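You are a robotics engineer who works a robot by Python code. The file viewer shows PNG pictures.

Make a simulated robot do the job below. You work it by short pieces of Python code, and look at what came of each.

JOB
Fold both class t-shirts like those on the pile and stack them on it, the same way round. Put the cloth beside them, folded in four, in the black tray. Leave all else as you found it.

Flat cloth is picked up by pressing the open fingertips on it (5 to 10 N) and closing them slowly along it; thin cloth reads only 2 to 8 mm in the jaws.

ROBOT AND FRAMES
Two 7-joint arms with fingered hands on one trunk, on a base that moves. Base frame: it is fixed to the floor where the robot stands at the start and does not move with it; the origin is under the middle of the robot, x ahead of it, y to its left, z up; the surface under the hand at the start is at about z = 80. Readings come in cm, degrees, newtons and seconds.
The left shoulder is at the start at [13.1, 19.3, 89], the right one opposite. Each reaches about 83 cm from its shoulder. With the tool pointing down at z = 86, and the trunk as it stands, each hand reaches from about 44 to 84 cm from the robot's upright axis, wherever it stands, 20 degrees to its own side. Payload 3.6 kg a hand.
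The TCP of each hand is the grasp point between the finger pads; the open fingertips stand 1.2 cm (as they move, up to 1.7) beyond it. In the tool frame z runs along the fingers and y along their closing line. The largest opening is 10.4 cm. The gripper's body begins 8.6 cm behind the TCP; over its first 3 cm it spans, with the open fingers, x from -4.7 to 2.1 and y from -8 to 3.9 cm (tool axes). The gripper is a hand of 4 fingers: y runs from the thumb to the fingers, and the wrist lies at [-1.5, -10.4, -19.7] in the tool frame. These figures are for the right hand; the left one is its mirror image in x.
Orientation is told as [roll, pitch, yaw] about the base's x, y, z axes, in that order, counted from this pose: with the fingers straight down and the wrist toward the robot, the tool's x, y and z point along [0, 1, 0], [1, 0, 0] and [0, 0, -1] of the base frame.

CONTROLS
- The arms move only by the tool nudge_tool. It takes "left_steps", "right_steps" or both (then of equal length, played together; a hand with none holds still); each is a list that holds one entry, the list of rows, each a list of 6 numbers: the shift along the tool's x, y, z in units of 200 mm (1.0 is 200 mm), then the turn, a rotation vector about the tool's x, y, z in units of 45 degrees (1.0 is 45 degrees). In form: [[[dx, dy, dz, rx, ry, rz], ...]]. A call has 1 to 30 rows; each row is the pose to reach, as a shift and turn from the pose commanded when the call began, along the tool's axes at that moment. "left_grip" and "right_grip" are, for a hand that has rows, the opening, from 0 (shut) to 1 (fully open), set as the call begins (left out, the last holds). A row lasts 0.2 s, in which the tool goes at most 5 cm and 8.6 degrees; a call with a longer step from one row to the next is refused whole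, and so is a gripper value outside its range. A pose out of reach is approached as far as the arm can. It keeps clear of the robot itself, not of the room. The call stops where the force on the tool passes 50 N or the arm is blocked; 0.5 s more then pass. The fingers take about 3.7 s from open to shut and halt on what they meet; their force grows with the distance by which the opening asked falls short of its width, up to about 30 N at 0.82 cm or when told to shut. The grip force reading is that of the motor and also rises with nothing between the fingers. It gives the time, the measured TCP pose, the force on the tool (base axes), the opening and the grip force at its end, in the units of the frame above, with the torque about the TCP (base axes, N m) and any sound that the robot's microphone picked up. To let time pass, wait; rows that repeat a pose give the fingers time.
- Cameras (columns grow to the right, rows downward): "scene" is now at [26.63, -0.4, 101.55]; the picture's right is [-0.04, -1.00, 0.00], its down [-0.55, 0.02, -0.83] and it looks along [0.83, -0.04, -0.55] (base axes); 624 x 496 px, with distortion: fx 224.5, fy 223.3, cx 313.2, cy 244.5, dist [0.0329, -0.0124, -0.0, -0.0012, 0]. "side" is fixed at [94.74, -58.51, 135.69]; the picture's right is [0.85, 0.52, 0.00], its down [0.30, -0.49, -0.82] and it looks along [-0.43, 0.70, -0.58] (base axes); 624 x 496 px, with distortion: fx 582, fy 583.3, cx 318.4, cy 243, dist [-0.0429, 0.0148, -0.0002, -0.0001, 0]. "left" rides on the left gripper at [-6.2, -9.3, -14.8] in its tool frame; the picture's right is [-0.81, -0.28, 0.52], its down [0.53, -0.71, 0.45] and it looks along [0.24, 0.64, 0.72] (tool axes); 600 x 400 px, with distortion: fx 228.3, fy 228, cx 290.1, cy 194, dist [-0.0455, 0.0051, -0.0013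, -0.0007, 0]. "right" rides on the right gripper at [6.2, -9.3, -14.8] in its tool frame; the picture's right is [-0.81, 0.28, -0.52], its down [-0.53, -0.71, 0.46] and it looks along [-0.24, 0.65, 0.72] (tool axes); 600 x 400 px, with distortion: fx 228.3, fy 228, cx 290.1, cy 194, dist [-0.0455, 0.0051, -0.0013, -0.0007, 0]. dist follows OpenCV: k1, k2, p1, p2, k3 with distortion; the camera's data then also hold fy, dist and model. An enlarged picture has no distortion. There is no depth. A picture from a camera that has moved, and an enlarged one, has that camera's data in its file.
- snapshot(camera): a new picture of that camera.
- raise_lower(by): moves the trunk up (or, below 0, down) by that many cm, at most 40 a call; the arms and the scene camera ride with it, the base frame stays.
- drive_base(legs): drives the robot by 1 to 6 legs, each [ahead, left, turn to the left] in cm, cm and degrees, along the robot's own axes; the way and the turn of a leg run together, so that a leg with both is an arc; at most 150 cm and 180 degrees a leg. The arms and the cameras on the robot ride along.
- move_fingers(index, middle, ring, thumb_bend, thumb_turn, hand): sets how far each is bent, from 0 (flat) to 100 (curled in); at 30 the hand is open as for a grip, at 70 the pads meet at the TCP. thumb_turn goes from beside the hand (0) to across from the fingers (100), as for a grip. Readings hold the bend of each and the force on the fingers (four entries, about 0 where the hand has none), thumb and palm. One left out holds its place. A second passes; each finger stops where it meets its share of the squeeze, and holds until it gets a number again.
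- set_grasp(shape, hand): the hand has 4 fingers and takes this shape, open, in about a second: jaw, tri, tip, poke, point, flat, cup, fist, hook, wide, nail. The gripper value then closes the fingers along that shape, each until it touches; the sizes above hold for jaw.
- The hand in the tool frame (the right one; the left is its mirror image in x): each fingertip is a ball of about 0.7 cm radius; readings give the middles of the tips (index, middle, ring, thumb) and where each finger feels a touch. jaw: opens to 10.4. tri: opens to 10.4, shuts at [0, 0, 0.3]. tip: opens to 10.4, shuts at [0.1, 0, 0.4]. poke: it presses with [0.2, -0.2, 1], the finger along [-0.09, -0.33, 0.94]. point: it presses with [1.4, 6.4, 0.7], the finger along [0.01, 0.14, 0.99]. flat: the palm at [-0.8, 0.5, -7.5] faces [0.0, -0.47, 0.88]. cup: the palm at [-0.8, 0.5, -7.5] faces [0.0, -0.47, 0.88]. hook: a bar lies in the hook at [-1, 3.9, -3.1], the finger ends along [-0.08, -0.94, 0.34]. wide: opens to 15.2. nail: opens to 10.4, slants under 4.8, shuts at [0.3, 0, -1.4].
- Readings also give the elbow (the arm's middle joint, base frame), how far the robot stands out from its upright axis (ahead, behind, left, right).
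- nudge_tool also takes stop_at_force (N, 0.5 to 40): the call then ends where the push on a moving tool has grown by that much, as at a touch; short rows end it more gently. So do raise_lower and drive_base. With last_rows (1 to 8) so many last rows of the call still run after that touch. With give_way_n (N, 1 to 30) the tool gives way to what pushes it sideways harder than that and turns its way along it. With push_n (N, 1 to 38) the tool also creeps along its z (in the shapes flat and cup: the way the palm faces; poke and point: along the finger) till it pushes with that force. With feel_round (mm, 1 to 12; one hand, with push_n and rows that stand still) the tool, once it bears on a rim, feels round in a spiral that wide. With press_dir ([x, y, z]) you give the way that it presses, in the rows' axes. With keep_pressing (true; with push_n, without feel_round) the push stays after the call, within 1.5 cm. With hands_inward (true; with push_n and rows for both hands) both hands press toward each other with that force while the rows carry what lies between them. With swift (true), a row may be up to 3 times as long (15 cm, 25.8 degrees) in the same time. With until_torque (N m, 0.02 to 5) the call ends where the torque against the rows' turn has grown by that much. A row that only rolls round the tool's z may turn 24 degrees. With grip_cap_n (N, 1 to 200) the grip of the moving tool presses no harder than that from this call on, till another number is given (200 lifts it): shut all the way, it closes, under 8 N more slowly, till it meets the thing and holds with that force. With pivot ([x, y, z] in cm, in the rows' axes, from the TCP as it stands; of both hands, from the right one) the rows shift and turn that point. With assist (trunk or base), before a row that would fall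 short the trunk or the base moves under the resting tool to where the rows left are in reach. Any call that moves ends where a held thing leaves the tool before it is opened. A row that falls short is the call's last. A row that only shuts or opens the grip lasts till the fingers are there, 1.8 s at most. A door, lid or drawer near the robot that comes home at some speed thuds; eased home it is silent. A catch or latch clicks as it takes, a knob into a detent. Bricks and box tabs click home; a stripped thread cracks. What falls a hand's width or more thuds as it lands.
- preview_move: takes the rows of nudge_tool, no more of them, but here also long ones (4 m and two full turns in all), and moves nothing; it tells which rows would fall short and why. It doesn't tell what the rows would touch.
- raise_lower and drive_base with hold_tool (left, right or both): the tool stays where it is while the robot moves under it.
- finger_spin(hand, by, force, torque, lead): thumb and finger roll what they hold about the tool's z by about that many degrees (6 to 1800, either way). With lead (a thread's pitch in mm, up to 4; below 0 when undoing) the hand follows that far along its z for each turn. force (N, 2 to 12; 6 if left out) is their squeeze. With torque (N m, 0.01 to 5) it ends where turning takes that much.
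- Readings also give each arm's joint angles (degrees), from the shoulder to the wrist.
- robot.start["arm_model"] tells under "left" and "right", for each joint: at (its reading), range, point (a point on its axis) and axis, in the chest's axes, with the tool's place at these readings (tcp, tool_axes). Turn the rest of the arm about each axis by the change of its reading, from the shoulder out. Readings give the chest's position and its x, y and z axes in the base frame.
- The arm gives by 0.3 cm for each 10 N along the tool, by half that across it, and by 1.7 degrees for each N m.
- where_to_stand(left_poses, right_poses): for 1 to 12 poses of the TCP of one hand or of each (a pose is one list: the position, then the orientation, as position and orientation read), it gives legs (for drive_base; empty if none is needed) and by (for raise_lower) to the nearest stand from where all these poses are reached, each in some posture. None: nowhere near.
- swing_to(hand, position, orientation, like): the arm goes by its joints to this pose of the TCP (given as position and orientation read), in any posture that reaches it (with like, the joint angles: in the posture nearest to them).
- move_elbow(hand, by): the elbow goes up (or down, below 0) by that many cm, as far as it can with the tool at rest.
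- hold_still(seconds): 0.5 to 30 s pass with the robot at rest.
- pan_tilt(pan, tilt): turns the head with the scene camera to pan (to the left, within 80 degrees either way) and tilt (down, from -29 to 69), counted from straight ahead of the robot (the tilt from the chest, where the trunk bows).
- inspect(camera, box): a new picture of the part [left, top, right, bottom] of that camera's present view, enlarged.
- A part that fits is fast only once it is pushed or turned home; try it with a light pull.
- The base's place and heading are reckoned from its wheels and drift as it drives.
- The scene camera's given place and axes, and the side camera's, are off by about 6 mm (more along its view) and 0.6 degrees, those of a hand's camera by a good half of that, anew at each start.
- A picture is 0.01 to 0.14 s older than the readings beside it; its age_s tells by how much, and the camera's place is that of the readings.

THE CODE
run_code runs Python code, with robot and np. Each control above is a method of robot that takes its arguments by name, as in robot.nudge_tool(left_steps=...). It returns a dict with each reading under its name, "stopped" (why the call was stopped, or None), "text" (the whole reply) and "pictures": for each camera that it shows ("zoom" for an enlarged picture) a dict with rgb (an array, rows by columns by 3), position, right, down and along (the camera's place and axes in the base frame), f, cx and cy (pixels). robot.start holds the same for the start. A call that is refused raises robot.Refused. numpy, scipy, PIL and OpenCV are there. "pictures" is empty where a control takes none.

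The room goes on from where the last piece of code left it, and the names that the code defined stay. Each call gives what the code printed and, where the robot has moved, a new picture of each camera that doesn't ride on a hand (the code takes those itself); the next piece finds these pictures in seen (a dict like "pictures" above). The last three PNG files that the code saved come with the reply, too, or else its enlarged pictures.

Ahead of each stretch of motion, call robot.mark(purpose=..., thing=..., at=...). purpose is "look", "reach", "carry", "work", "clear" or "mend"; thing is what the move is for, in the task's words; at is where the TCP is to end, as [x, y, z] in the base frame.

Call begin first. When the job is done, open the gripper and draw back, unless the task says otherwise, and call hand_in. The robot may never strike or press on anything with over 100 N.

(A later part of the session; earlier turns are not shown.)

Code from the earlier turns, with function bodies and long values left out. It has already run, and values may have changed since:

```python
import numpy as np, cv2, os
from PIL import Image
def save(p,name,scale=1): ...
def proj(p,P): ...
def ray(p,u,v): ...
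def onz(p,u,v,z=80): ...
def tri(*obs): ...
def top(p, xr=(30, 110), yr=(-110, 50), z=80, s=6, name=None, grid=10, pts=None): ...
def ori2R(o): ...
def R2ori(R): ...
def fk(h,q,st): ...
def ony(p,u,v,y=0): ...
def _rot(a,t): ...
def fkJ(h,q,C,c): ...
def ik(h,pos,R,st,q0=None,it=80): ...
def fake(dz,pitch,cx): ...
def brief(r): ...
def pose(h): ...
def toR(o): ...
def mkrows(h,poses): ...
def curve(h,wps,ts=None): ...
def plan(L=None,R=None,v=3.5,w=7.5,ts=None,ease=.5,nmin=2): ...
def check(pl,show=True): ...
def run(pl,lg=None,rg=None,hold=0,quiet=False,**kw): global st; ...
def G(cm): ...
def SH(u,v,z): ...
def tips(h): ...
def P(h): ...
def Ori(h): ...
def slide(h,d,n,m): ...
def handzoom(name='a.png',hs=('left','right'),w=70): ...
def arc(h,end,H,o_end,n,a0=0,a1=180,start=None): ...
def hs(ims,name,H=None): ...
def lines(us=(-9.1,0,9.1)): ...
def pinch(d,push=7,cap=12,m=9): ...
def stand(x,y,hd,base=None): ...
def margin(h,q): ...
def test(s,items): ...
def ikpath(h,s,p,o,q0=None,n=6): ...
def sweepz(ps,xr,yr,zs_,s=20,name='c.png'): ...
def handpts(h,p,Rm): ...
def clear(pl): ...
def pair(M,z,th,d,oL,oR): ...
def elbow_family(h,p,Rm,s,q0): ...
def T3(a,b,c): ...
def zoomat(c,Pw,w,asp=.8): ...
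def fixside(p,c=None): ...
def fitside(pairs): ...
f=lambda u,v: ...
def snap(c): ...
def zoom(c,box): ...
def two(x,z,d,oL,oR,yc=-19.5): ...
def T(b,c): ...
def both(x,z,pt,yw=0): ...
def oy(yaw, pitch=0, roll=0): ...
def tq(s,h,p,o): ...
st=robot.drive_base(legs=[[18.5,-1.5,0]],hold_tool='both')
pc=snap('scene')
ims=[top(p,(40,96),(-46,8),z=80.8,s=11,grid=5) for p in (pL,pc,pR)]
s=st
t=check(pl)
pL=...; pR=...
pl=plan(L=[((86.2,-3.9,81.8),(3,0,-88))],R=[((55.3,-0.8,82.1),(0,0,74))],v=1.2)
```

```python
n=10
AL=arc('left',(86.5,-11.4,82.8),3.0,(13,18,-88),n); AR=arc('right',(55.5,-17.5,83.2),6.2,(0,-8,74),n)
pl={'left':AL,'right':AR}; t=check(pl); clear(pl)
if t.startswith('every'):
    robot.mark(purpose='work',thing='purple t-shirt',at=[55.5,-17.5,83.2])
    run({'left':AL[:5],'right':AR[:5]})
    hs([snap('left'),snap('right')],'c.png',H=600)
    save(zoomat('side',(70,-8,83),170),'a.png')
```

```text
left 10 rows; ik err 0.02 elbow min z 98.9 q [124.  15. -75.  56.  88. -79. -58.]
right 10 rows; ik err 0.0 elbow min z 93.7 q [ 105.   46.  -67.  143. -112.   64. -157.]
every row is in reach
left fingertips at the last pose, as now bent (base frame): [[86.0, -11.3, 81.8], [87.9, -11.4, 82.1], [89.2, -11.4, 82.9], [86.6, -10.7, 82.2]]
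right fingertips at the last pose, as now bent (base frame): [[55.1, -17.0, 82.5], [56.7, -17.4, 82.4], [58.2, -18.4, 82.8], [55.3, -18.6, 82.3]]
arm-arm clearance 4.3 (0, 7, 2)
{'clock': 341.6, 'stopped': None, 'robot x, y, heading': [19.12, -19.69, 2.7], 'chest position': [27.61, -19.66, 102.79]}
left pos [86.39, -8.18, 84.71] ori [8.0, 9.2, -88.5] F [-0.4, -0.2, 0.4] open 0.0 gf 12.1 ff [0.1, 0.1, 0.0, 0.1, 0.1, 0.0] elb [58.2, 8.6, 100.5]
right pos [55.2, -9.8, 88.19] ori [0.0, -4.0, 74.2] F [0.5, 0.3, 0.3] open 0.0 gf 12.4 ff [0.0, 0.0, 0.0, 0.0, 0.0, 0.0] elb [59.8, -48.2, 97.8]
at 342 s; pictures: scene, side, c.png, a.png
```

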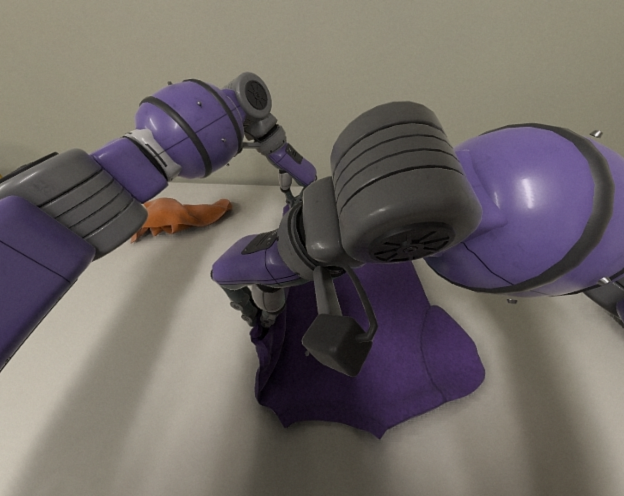

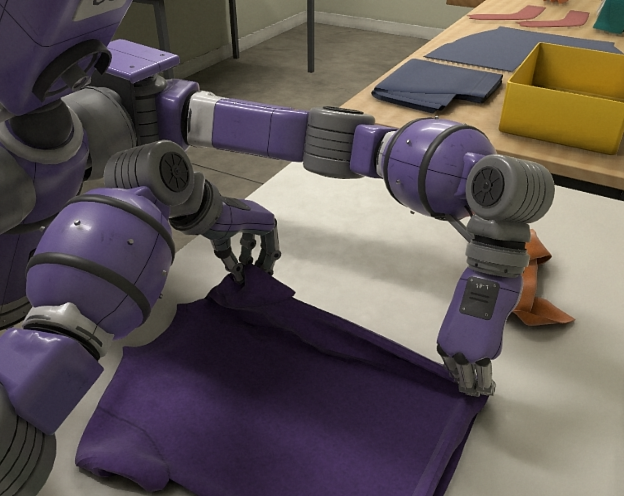

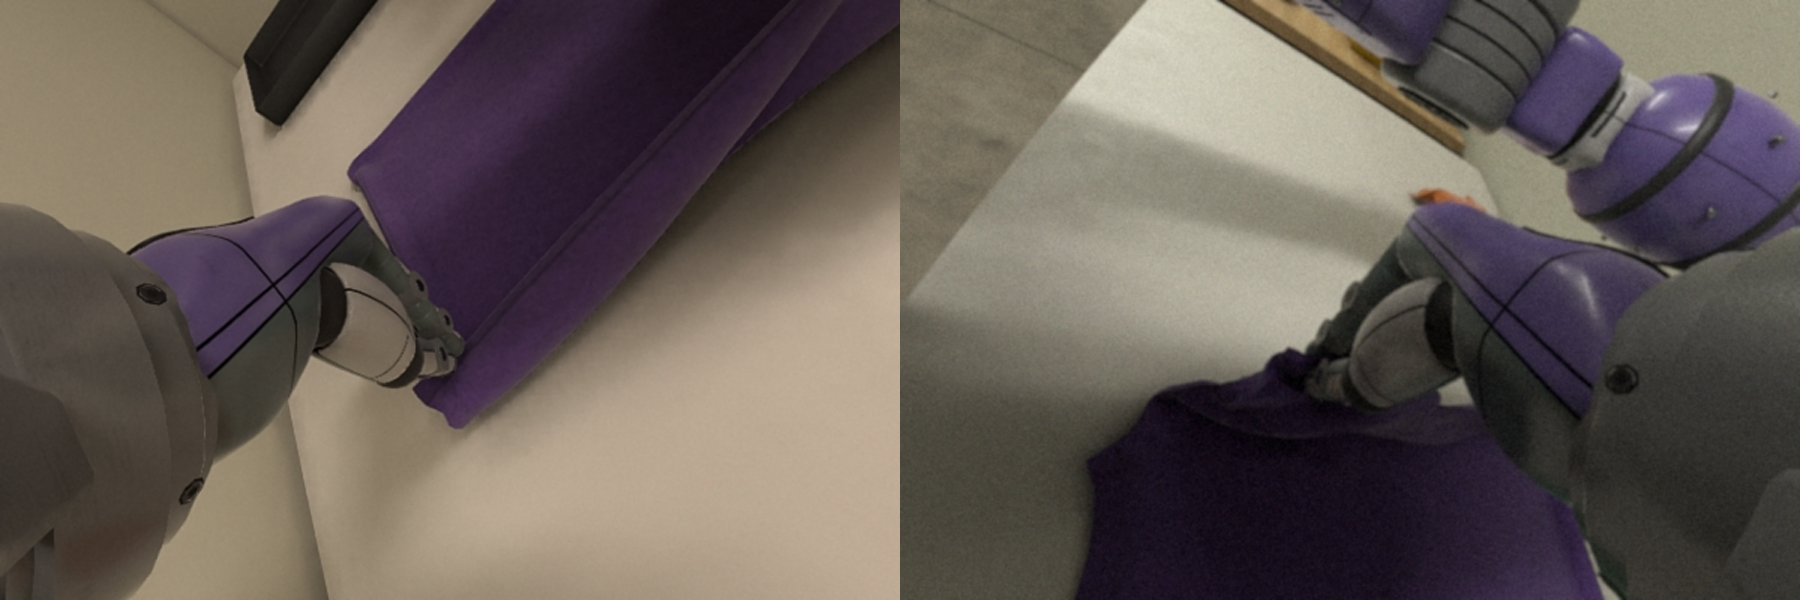

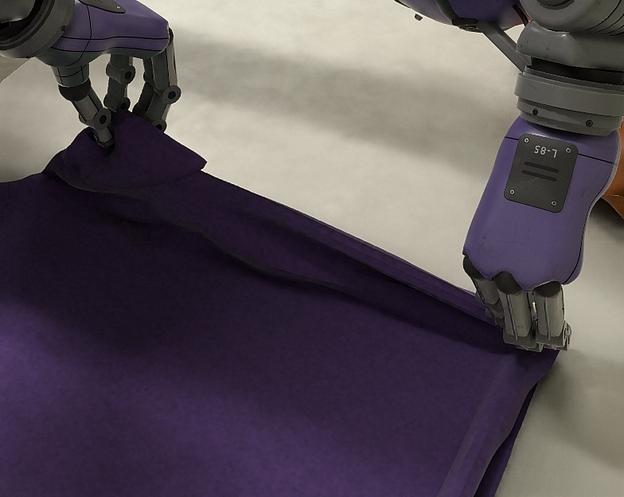

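```python
run({'left':AL[5:],'right':AR[5:]})
pL=snap('left'); pR=snap('right'); pc=snap('scene'); ps=snap('side')
ims=[top(p,(40,96),(-42,6),z=80.8,s=10,grid=5) for p in (pL,pR,ps)]
Image.fromarray(np.hstack(ims)).save('b.png')
hs([pL,pR],'c.png',H=600)
save(zoomat('side',(70,-10,83),190),'a.png')
```

```text
{'clock': 343.3, 'stopped': None, 'robot x, y, heading': [19.13, -19.69, 2.7], 'chest position': [27.61, -19.65, 102.8]}
left pos [86.51, -11.42, 82.74] ori [13.0, 18.2, -87.9] F [-0.3, -0.3, 0.3] open 0.0 gf 12.0 ff [0.1, 0.1, 0.0, 0.0, 0.0, 0.0] elb [58.7, 6.7, 100.1]
right pos [55.5, -17.49, 83.17] ori [0.2, -8.0, 73.9] F [0.7, 0.7, 0.5] open 0.0 gf 12.2 ff [0.1, 0.0, 0.0, 0.0, 0.0, 0.1] elb [53.3, -58.4, 93.6]
at 343 s; pictures: scene, side, b.png, c.png, a.png
```

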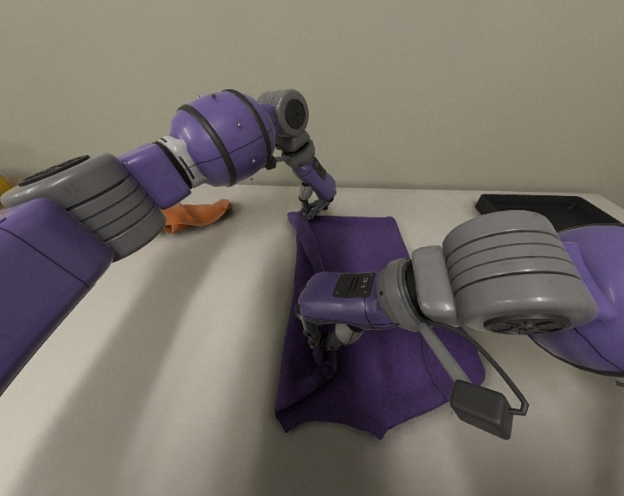

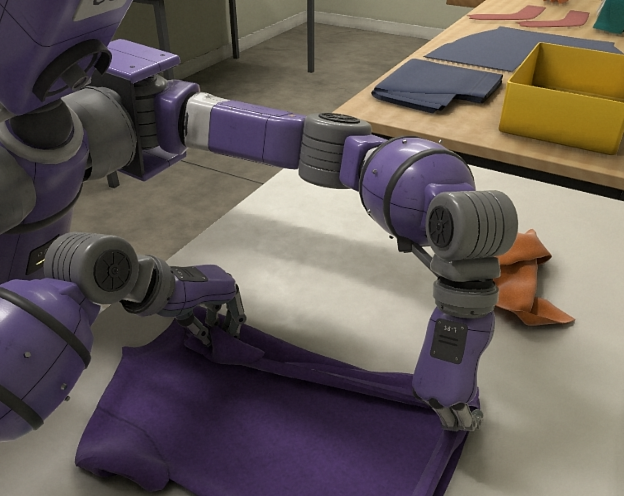

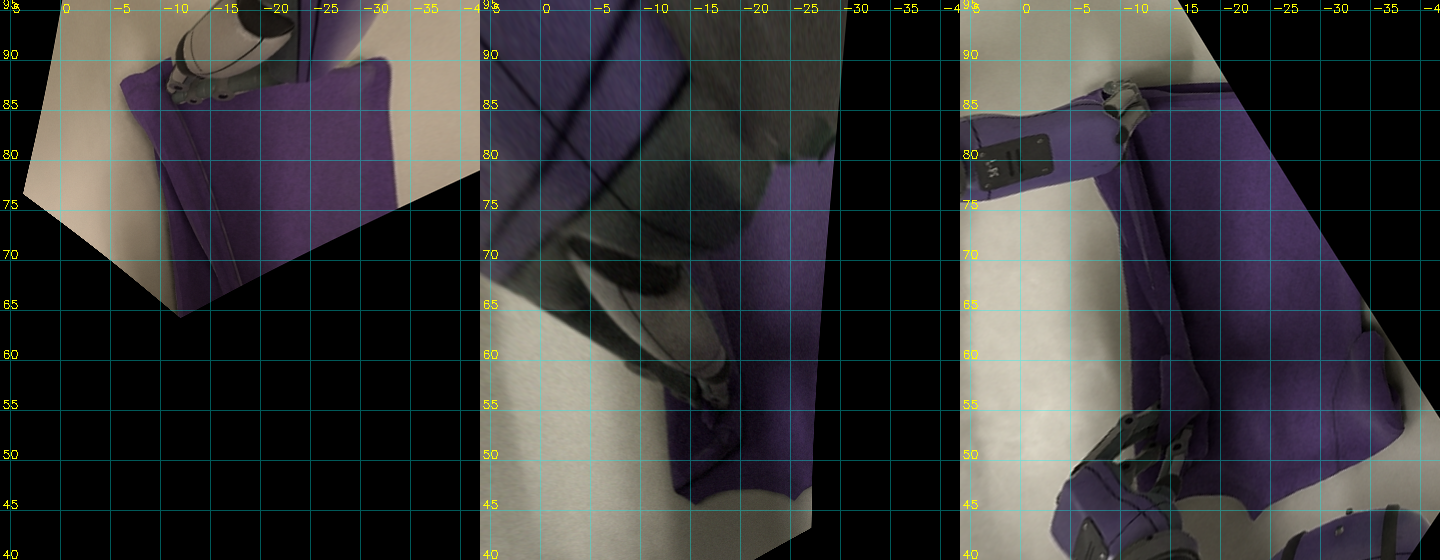

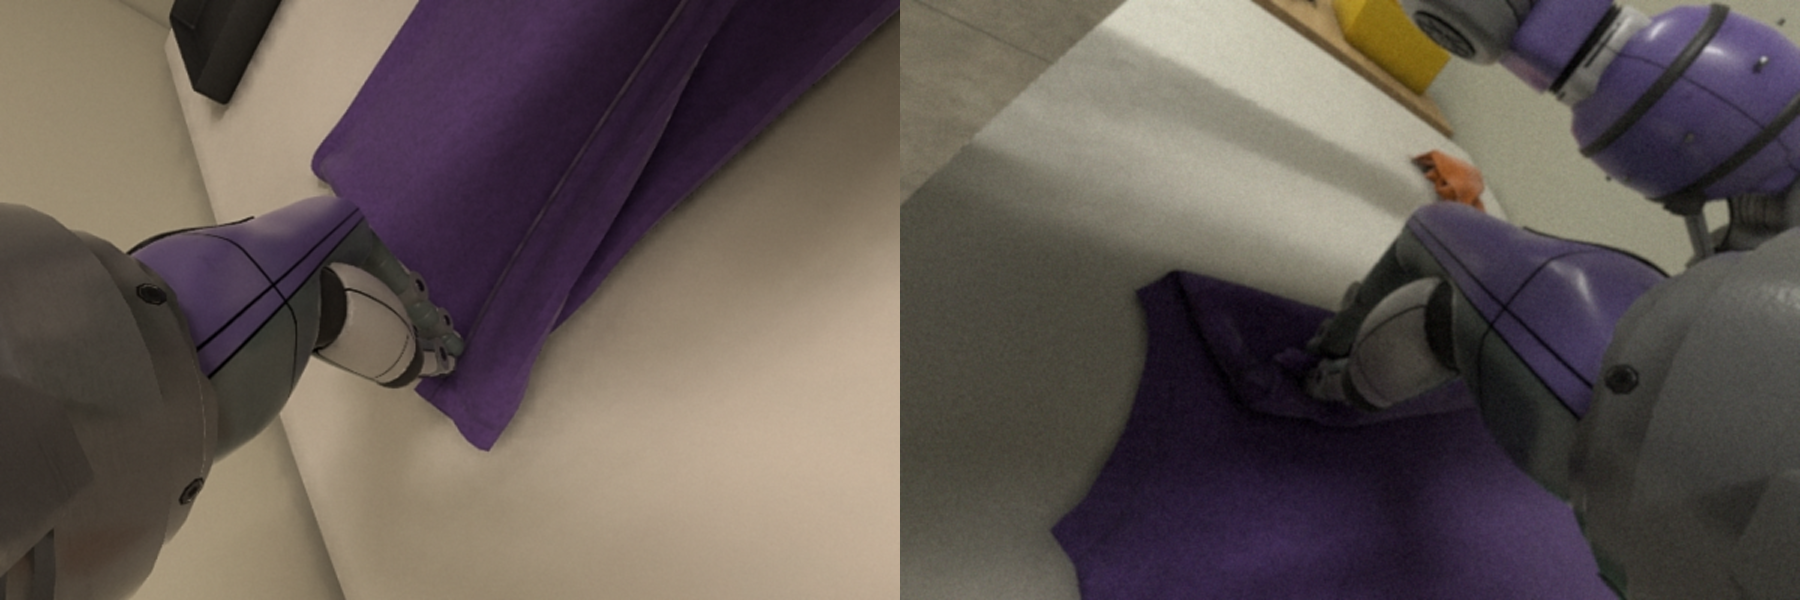

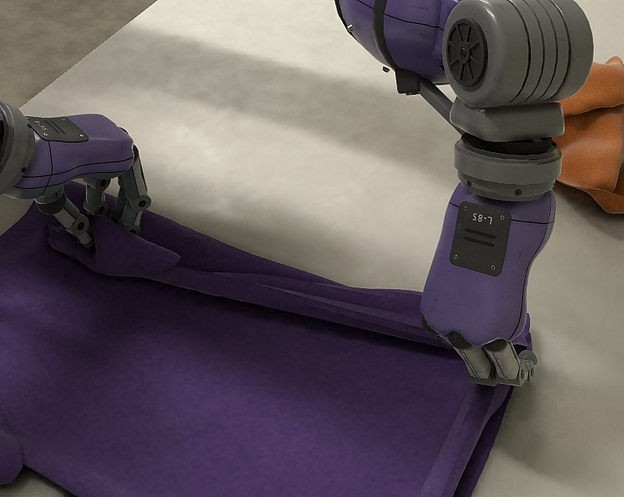

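```python
def bright(p,g=0.55):
    im=(p['rgb'] if isinstance(p,dict) else p).astype(np.float32)/255
    return (np.clip(im**g*1.15,0,1)*255).astype(np.uint8)
z1=zoom('right',[150,150,390,320]); z2=zoom('scene',[240,190,400,440]); z3=zoomat('side',(56,-14,83),80); z4=zoom('left',[230,130,470,310])
hs([bright(z1),bright(z3)],'a.png',H=600); hs([bright(z2),bright(z4)],'b.png',H=700)
```

```text
at 343 s; pictures: a.png, b.png
```

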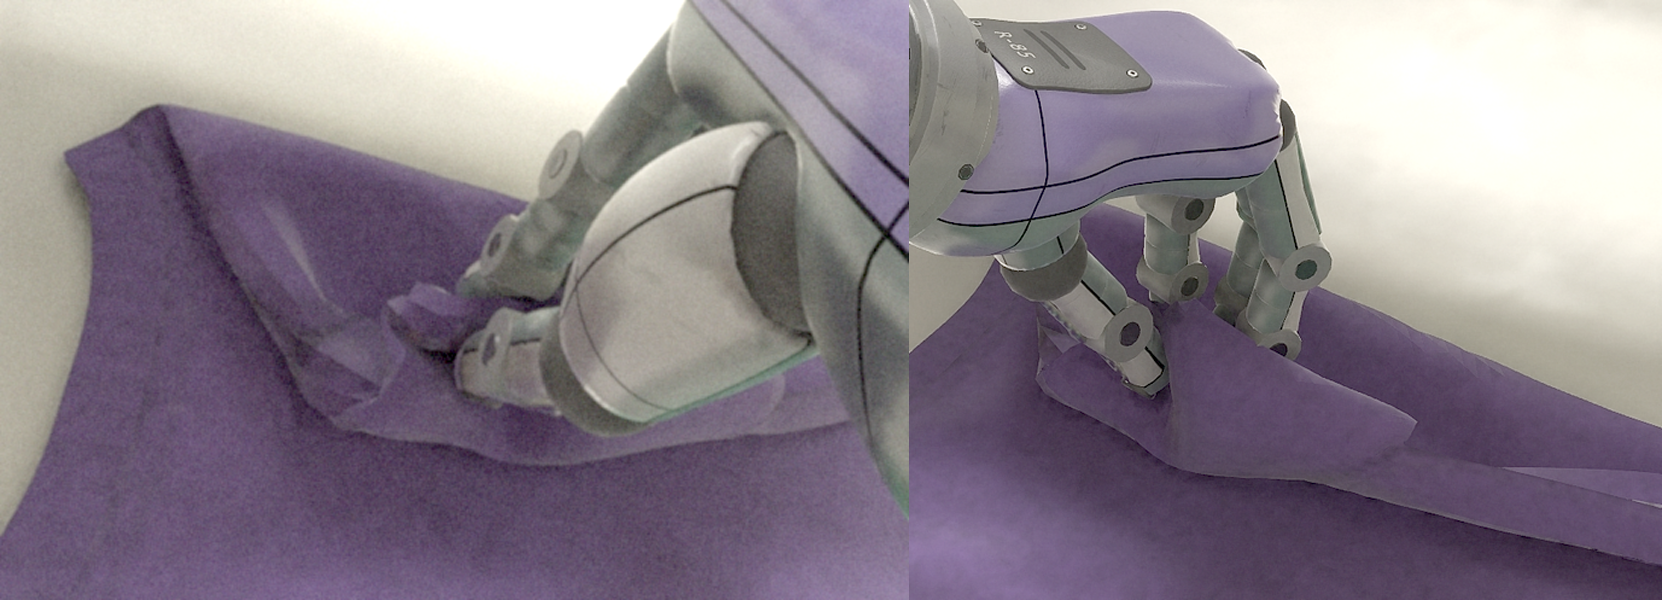

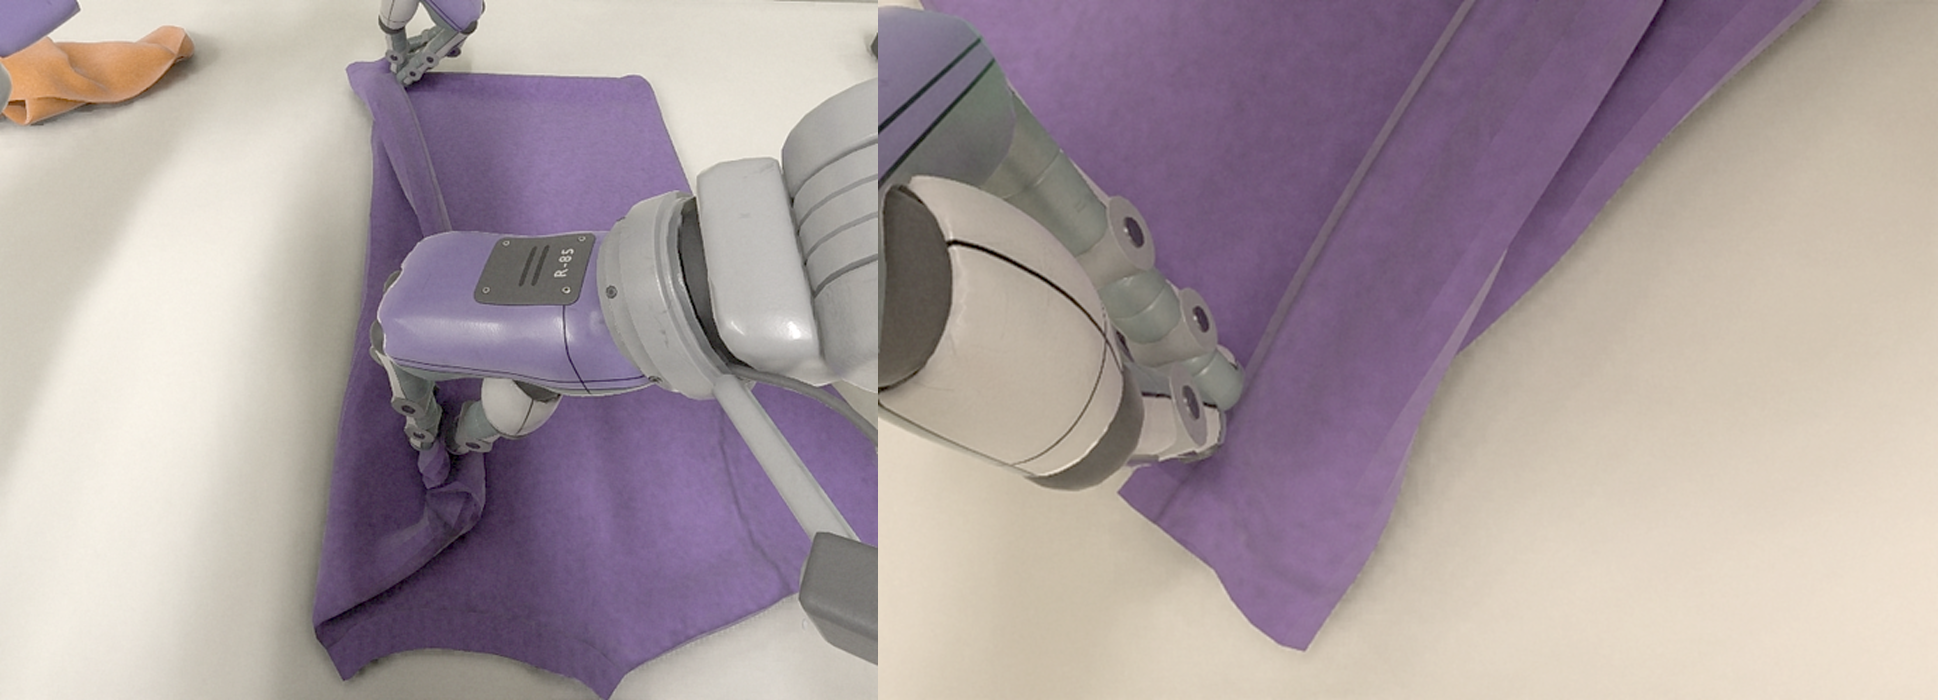

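```python
robot.mark(purpose='mend',thing='purple t-shirt',at=[86.2,-4.8,82.3])
pl=plan(L=[((86.4,-8.4,84.4),(9,9,-88)),((86.2,-4.8,82.3),(7,0,-88))],R=[((55.3,-10.5,87.8),(0,-4,74)),((55.0,-2.8,83.6),(0,0,74))],v=2.2)
t=check(pl); clear(pl)
if t.startswith('every'):
    run(pl,quiet=True)
    run({'left':[pose('left')]*2},lg=G(2.8),quiet=True)
    pl=plan(L=[((86.2,-3.2,84.2),(7,-2,-88))],v=1.0); run(pl)
    pL=snap('left'); pR=snap('right'); pc=snap('scene')
    a=top(pL,(72,96),(-16,4),z=80.6,s=28,grid=2,pts=tips('left')); b=top(pc,(40,96),(-42,6),z=80.8,s=12,grid=5)
    Image.fromarray(bright(np.hstack([a,b]),.7)).save('b.png')
    hs([bright(zoom('left',[230,130,470,310])),bright(zoomat('side',(70,-8,83),170))],'a.png',H=600)
```

```text
left 9 rows; ik err 0.04 elbow min z 97.8 q [117.  24. -63.  49. 101. -82. -72.]
right 9 rows; ik err 0.04 elbow min z 94.2 q [ 115.   11.  -77.  121. -117.   76. -143.]
every row is in reach
left fingertips at the last pose, as now bent (base frame): [[85.6, -5.0, 81.8], [87.5, -5.0, 81.8], [88.9, -4.7, 82.6], [86.3, -4.4, 82.0]]
right fingertips at the last pose, as now bent (base frame): [[54.5, -2.4, 83.2], [56.2, -2.7, 83.1], [57.7, -3.6, 83.6], [54.8, -3.9, 83.2]]
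arm-arm clearance 5.7 (8, 7, 2)
{'clock': 348.1, 'stopped': None, 'robot x, y, heading': [19.13, -19.69, 2.7], 'chest position': [27.62, -19.66, 102.73]}
left pos [86.14, -3.17, 84.2] ori [6.7, -1.9, -88.1] F [-0.1, 0.3, 0.0] open 2.82 gf 0.0 ff [0.2, 0.0, 0.0, 0.1, 0.0, 0.0] elb [56.8, 12.3, 98.7]
right pos [55.02, -2.82, 83.57] ori [-0.3, -0.4, 74.1] F [0.2, 0.2, 0.5] open 0.0 gf 12.6 ff [0.0, 0.0, 0.1, 0.0, 0.1, 0.0] elb [61.0, -40.3, 95.7]
at 348 s; pictures: scene, side, b.png, a.png
```

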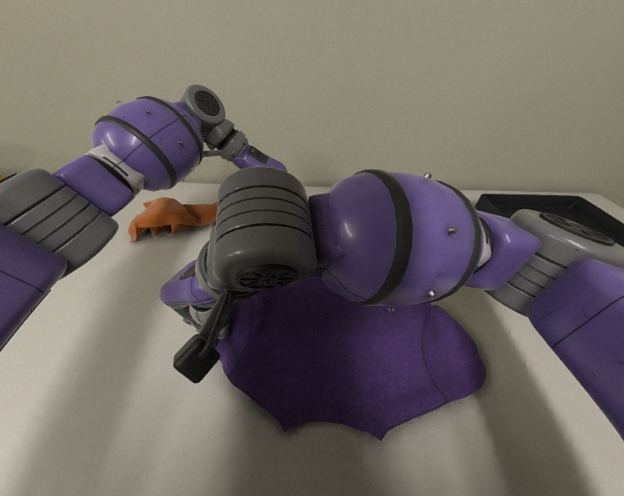

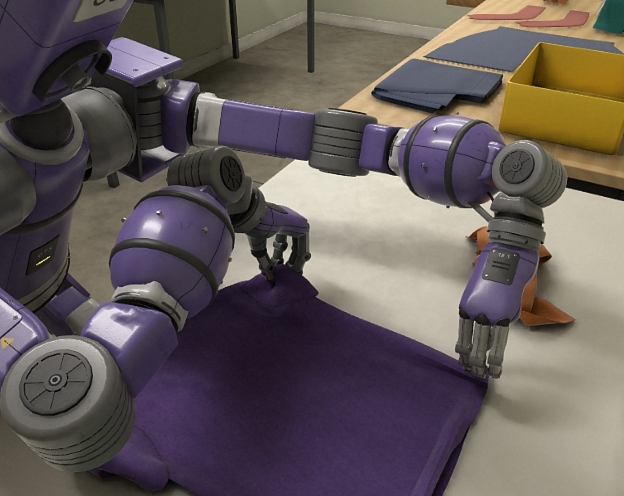

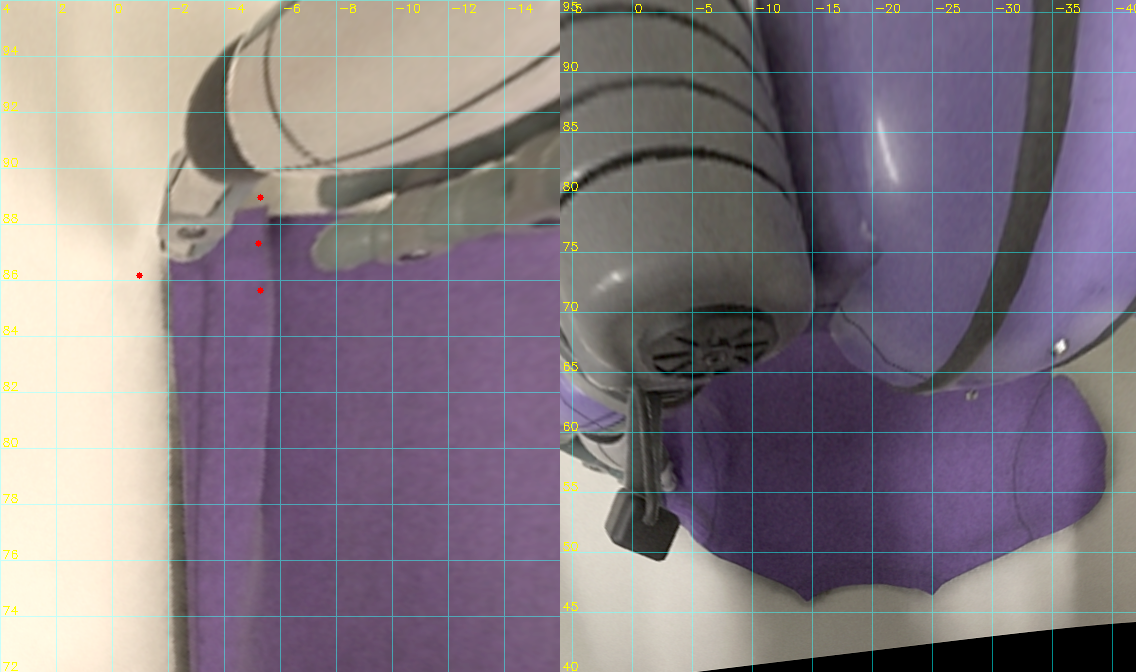

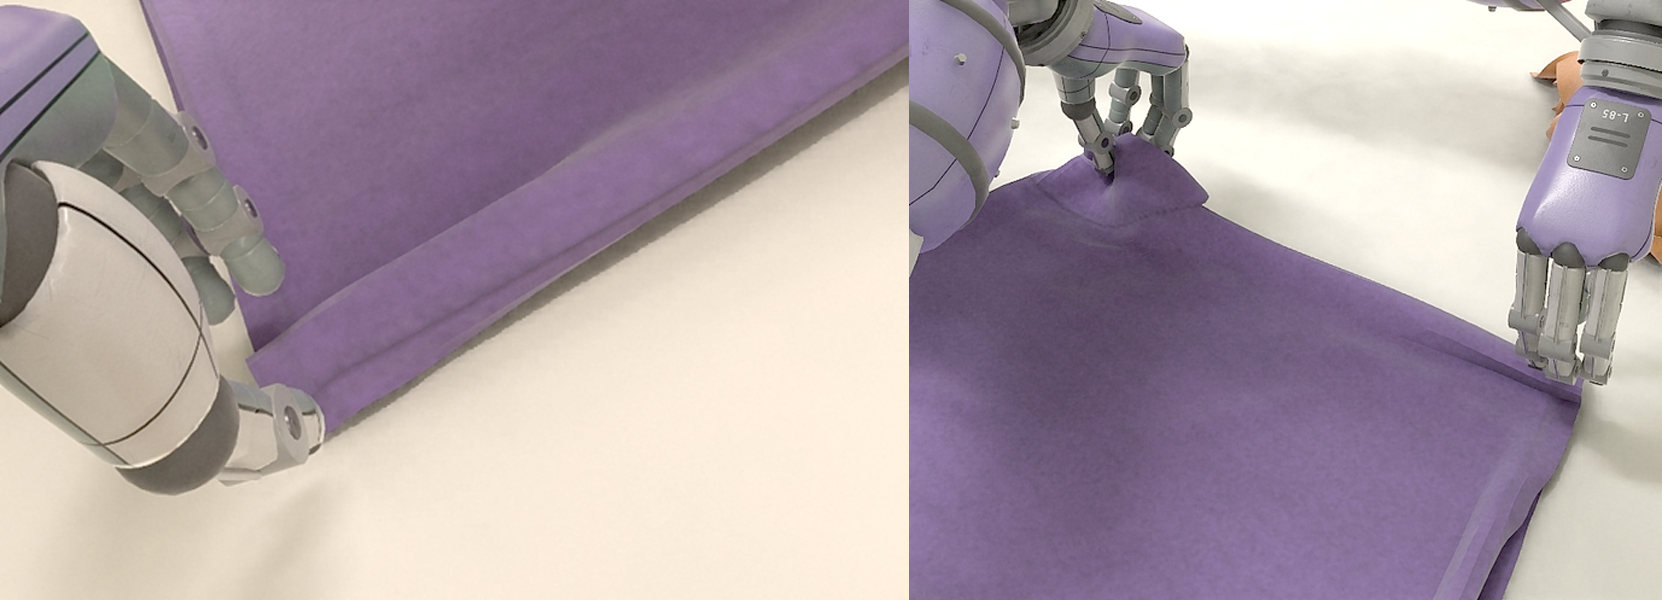

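```python
robot.mark(purpose='mend',thing='purple t-shirt',at=[85.9,-3.0,81.6])
pl=plan(L=[((85.9,-2.95,81.7),(2,-3,-88))],v=1.0); clear(pl)
run(pl,quiet=True)
pinch({'left':1.3})
hs([bright(zoom('left',[250,190,390,310])),bright(zoomat('side',(86,-4,82),60))],'a.png',H=600)
```

```text
arm-arm clearance 4.7 (3, 7, 2)
left down [85.99 -3.01 81.33] [-0.9, 1.4, 7.2] [[85.5, -5.1, 81.0], [87.2, -5.2, 81.1], [88.8, -5.1, 81.6], [86.0, -0.8, 80.9]]
{'clock': 353.1, 'stopped': None, 'robot x, y, heading': [19.13, -19.69, 2.7], 'chest position': [27.58, -19.66, 102.73]}
left pos [85.97, -4.32, 81.38] ori [2.1, -3.0, -87.9] F [-1.0, 1.1, 6.2] open 0.0 gf 11.7 ff [0.0, 0.0, 0.2, 0.0, 2.1, 0.0] elb [57.7, 9.8, 97.9]
right pos [54.98, -2.82, 83.57] ori [-0.3, -0.4, 74.1] F [0.1, 0.0, 0.4] open 0.0 gf 11.9 ff [0.1, 0.0, 0.1, 0.0, 0.0, 0.0] elb [61.0, -40.3, 95.7]
left [[-0.47, 0.39, 0.37], [1.07, 0.14, 0.4], [2.68, -0.01, -0.04], [0.1, -0.91, 0.38]]
at 353 s; pictures: scene, side, a.png
```

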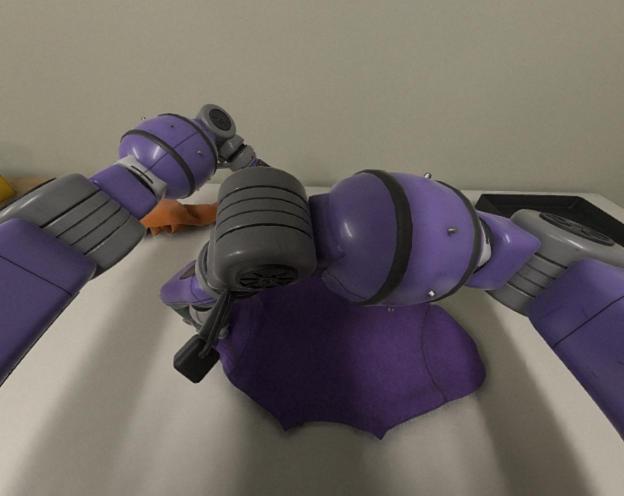

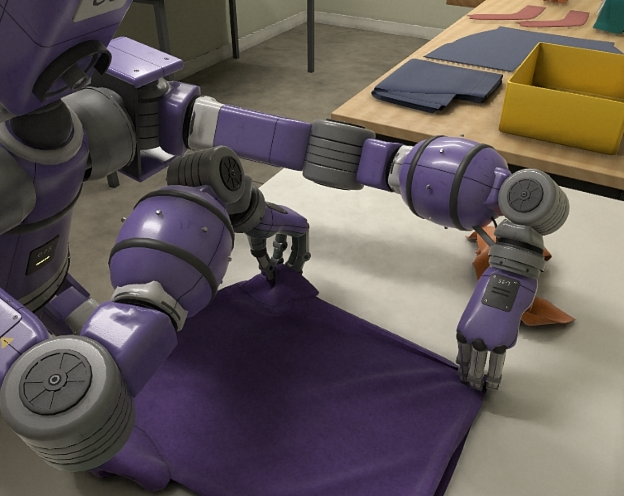

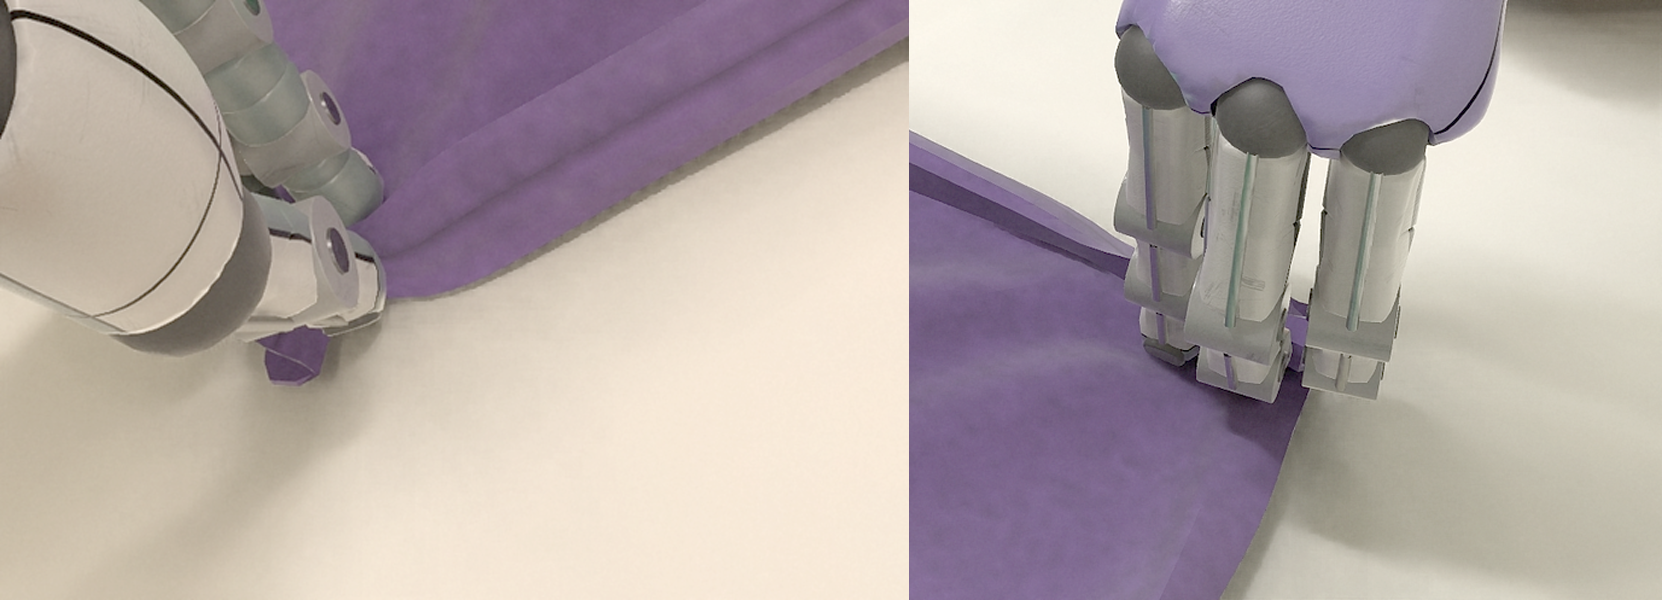

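```python
n=10
AL=arc('left',(86.5,-11.8,82.8),2.8,(13,18,-88),n); AR=arc('right',(55.3,-15.3,83.2),4.0,(0,-8,74),n)
pl={'left':AL,'right':AR}; t=check(pl); clear(pl)
if t.startswith('every'):
    robot.mark(purpose='work',thing='purple t-shirt',at=[55.3,-15.3,83.2])
    run(pl)
    pL=snap('left'); pR=snap('right'); pc=snap('scene'); ps=snap('side')
    ims=[top(p,(40,96),(-42,6),z=80.8,s=10,grid=5) for p in (pL,pR,pc)]
    Image.fromarray(bright(np.hstack(ims),.7)).save('b.png')
    hs([bright(zoom('scene',[240,190,400,440])),bright(zoom('left',[230,130,470,310]))],'c.png',H=620)
    save(bright(zoomat('side',(70,-10,83),170)),'a.png',1.5)
```

```text
left 10 rows; ik err 0.03 elbow min z 98.3 q [123.  15. -74.  56.  87. -80. -58.]
right 10 rows; ik err 0.05 elbow min z 93.1 q [ 105.   41.  -68.  142. -115.   66. -153.]
every row is in reach
left fingertips at the last pose, as now bent (base frame): [[86.2, -12.1, 81.8], [87.7, -11.9, 82.2], [89.2, -11.9, 83.0], [86.7, -10.8, 82.4]]
right fingertips at the last pose, as now bent (base frame): [[54.8, -14.8, 82.9], [56.5, -15.2, 82.8], [58.0, -16.1, 83.3], [55.1, -16.3, 82.7]]
arm-arm clearance 4.6 (0, 7, 2)
{'clock': 355.9, 'stopped': None, 'robot x, y, heading': [19.12, -19.69, 2.7], 'chest position': [27.61, -19.66, 102.78]}
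left pos [86.57, -11.81, 82.44] ori [13.1, 18.0, -88.0] F [-0.2, 0.0, 0.4] open 0.0 gf 12.8 ff [0.1, 0.0, 0.1, 0.1, 0.0, 0.0] elb [58.81, 6.5, 100.0]
right pos [55.26, -15.32, 83.23] ori [0.1, -7.4, 73.7] F [0.4, 0.4, 0.7] open 0.0 gf 12.0 ff [0.0, 0.0, 0.0, 0.0, 0.0, 0.0] elb [55.1, -55.8, 93.2]
at 356 s; pictures: scene, side, b.png, c.png, a.png
```

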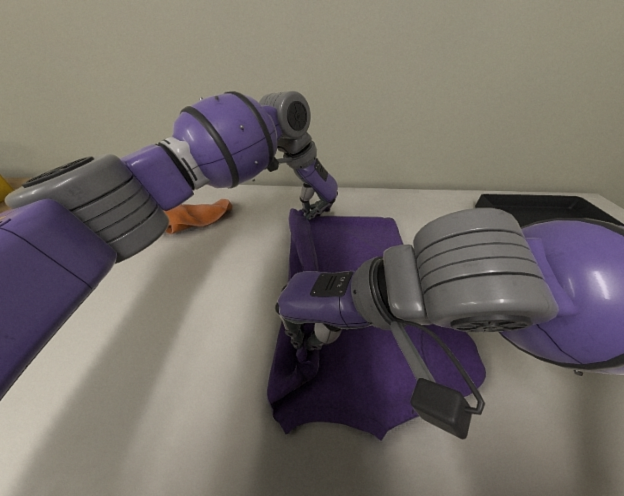

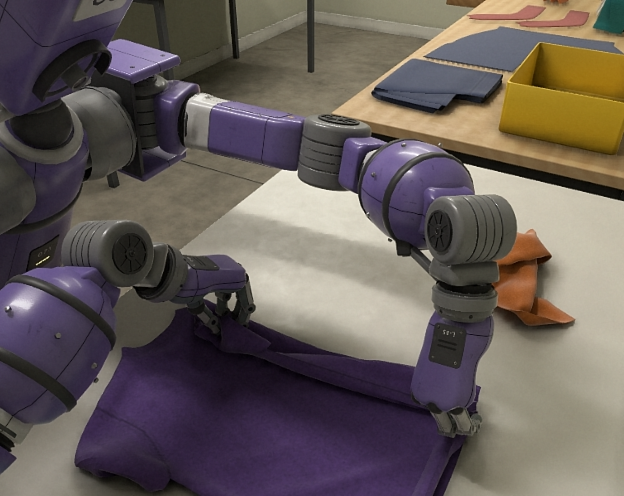

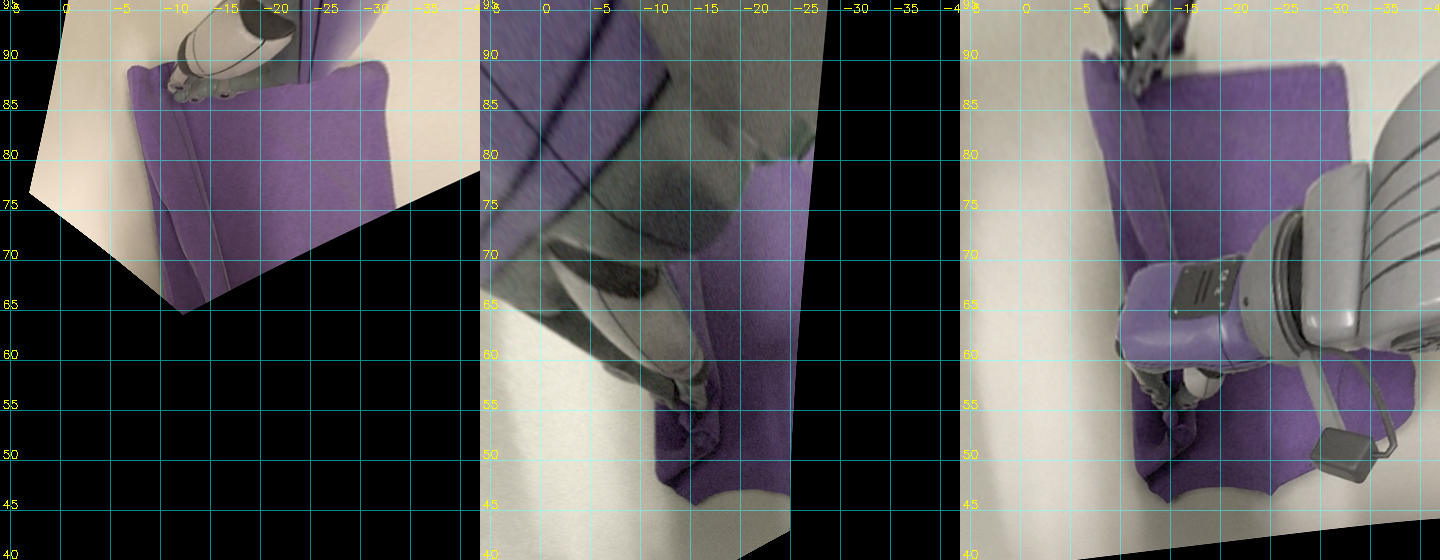

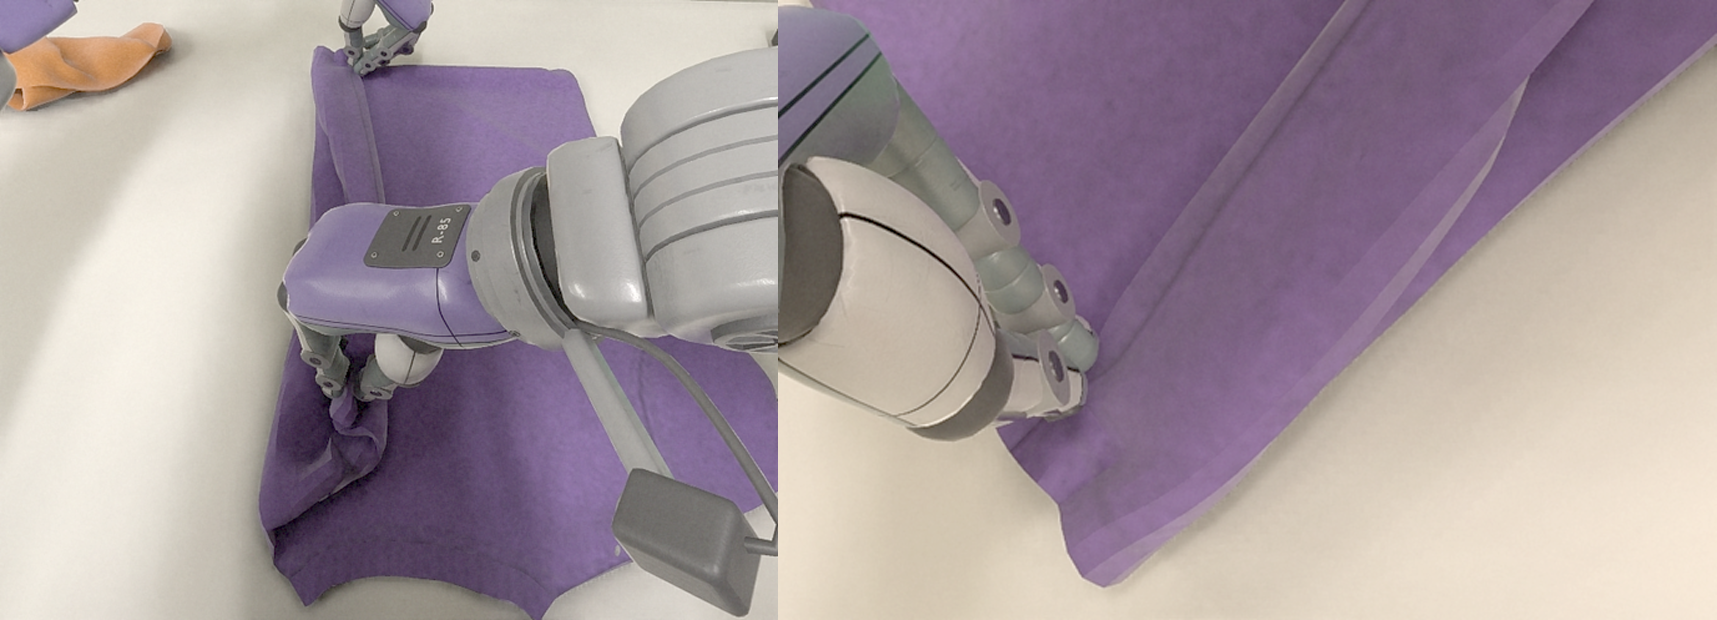

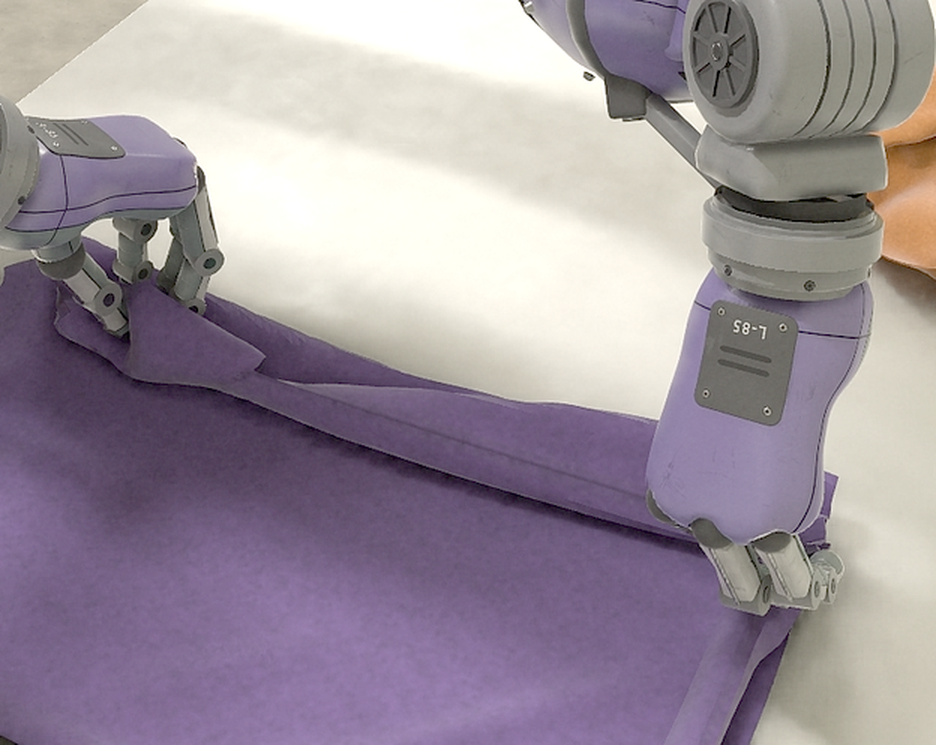

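```python
robot.mark(purpose='work',thing='purple t-shirt',at=[86.9,-15.6,82.8])
pl=plan(L=[((86.8,-13.6,83.3),(14,18,-88)),((86.9,-15.6,82.9),(15,18,-88))],R=[((55.2,-15.4,83.3),(0,-7,74)),((55.1,-15.5,83.2),(0,-7,74))],v=1.0); t=check(pl); clear(pl)
if t.startswith('every'):
    run(pl)
    pL=snap('left'); pR=snap('right'); pc=snap('scene'); ps=snap('side')
    ims=[top(p,(40,96),(-42,6),z=80.8,s=10,grid=5) for p in (pL,pR,pc)]
    Image.fromarray(bright(np.hstack(ims),.7)).save('b.png')
    hs([bright(zoom('scene',[240,190,400,440])),bright(zoom('left',[200,80,500,330]))],'c.png',H=620)
    save(bright(zoomat('side',(70,-10,83),170)),'a.png',1.5)
```

```text
left 5 rows; ik err 0.01 elbow min z 100.2 q [123.  10. -74.  54.  85. -78. -56.]
right 5 rows; ik err 0.0 elbow min z 93.2 q [ 106.   41.  -68.  142. -114.   67. -153.]
every row is in reach
left fingertips at the last pose, as now bent (base frame): [[86.4, -15.4, 82.5], [88.1, -15.8, 82.6], [89.5, -15.7, 83.6], [87.2, -14.8, 82.9]]
right fingertips at the last pose, as now bent (base frame): [[54.7, -14.9, 82.9], [56.3, -15.3, 82.8], [57.8, -16.2, 83.2], [55.0, -16.5, 82.7]]
arm-arm clearance 12.5 (4, 8, 2)
{'clock': 357.4, 'stopped': None, 'robot x, y, heading': [19.13, -19.69, 2.7], 'chest position': [27.61, -19.65, 102.78]}
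left pos [86.89, -15.59, 82.93] ori [14.8, 18.1, -88.0] F [-0.1, 0.2, 0.2] open 0.0 gf 11.7 ff [0.1, 0.1, 0.1, 0.0, 0.0, 0.0] elb [59.2, 3.8, 100.3]
right pos [55.2, -15.42, 83.24] ori [0.1, -7.4, 73.7] F [0.4, 0.4, 0.4] open 0.0 gf 11.9 ff [0.0, 0.0, 0.1, 0.1, 0.0, 0.0] elb [55.1, -55.9, 93.2]
at 358 s; pictures: scene, side, b.png, c.png, a.png
```

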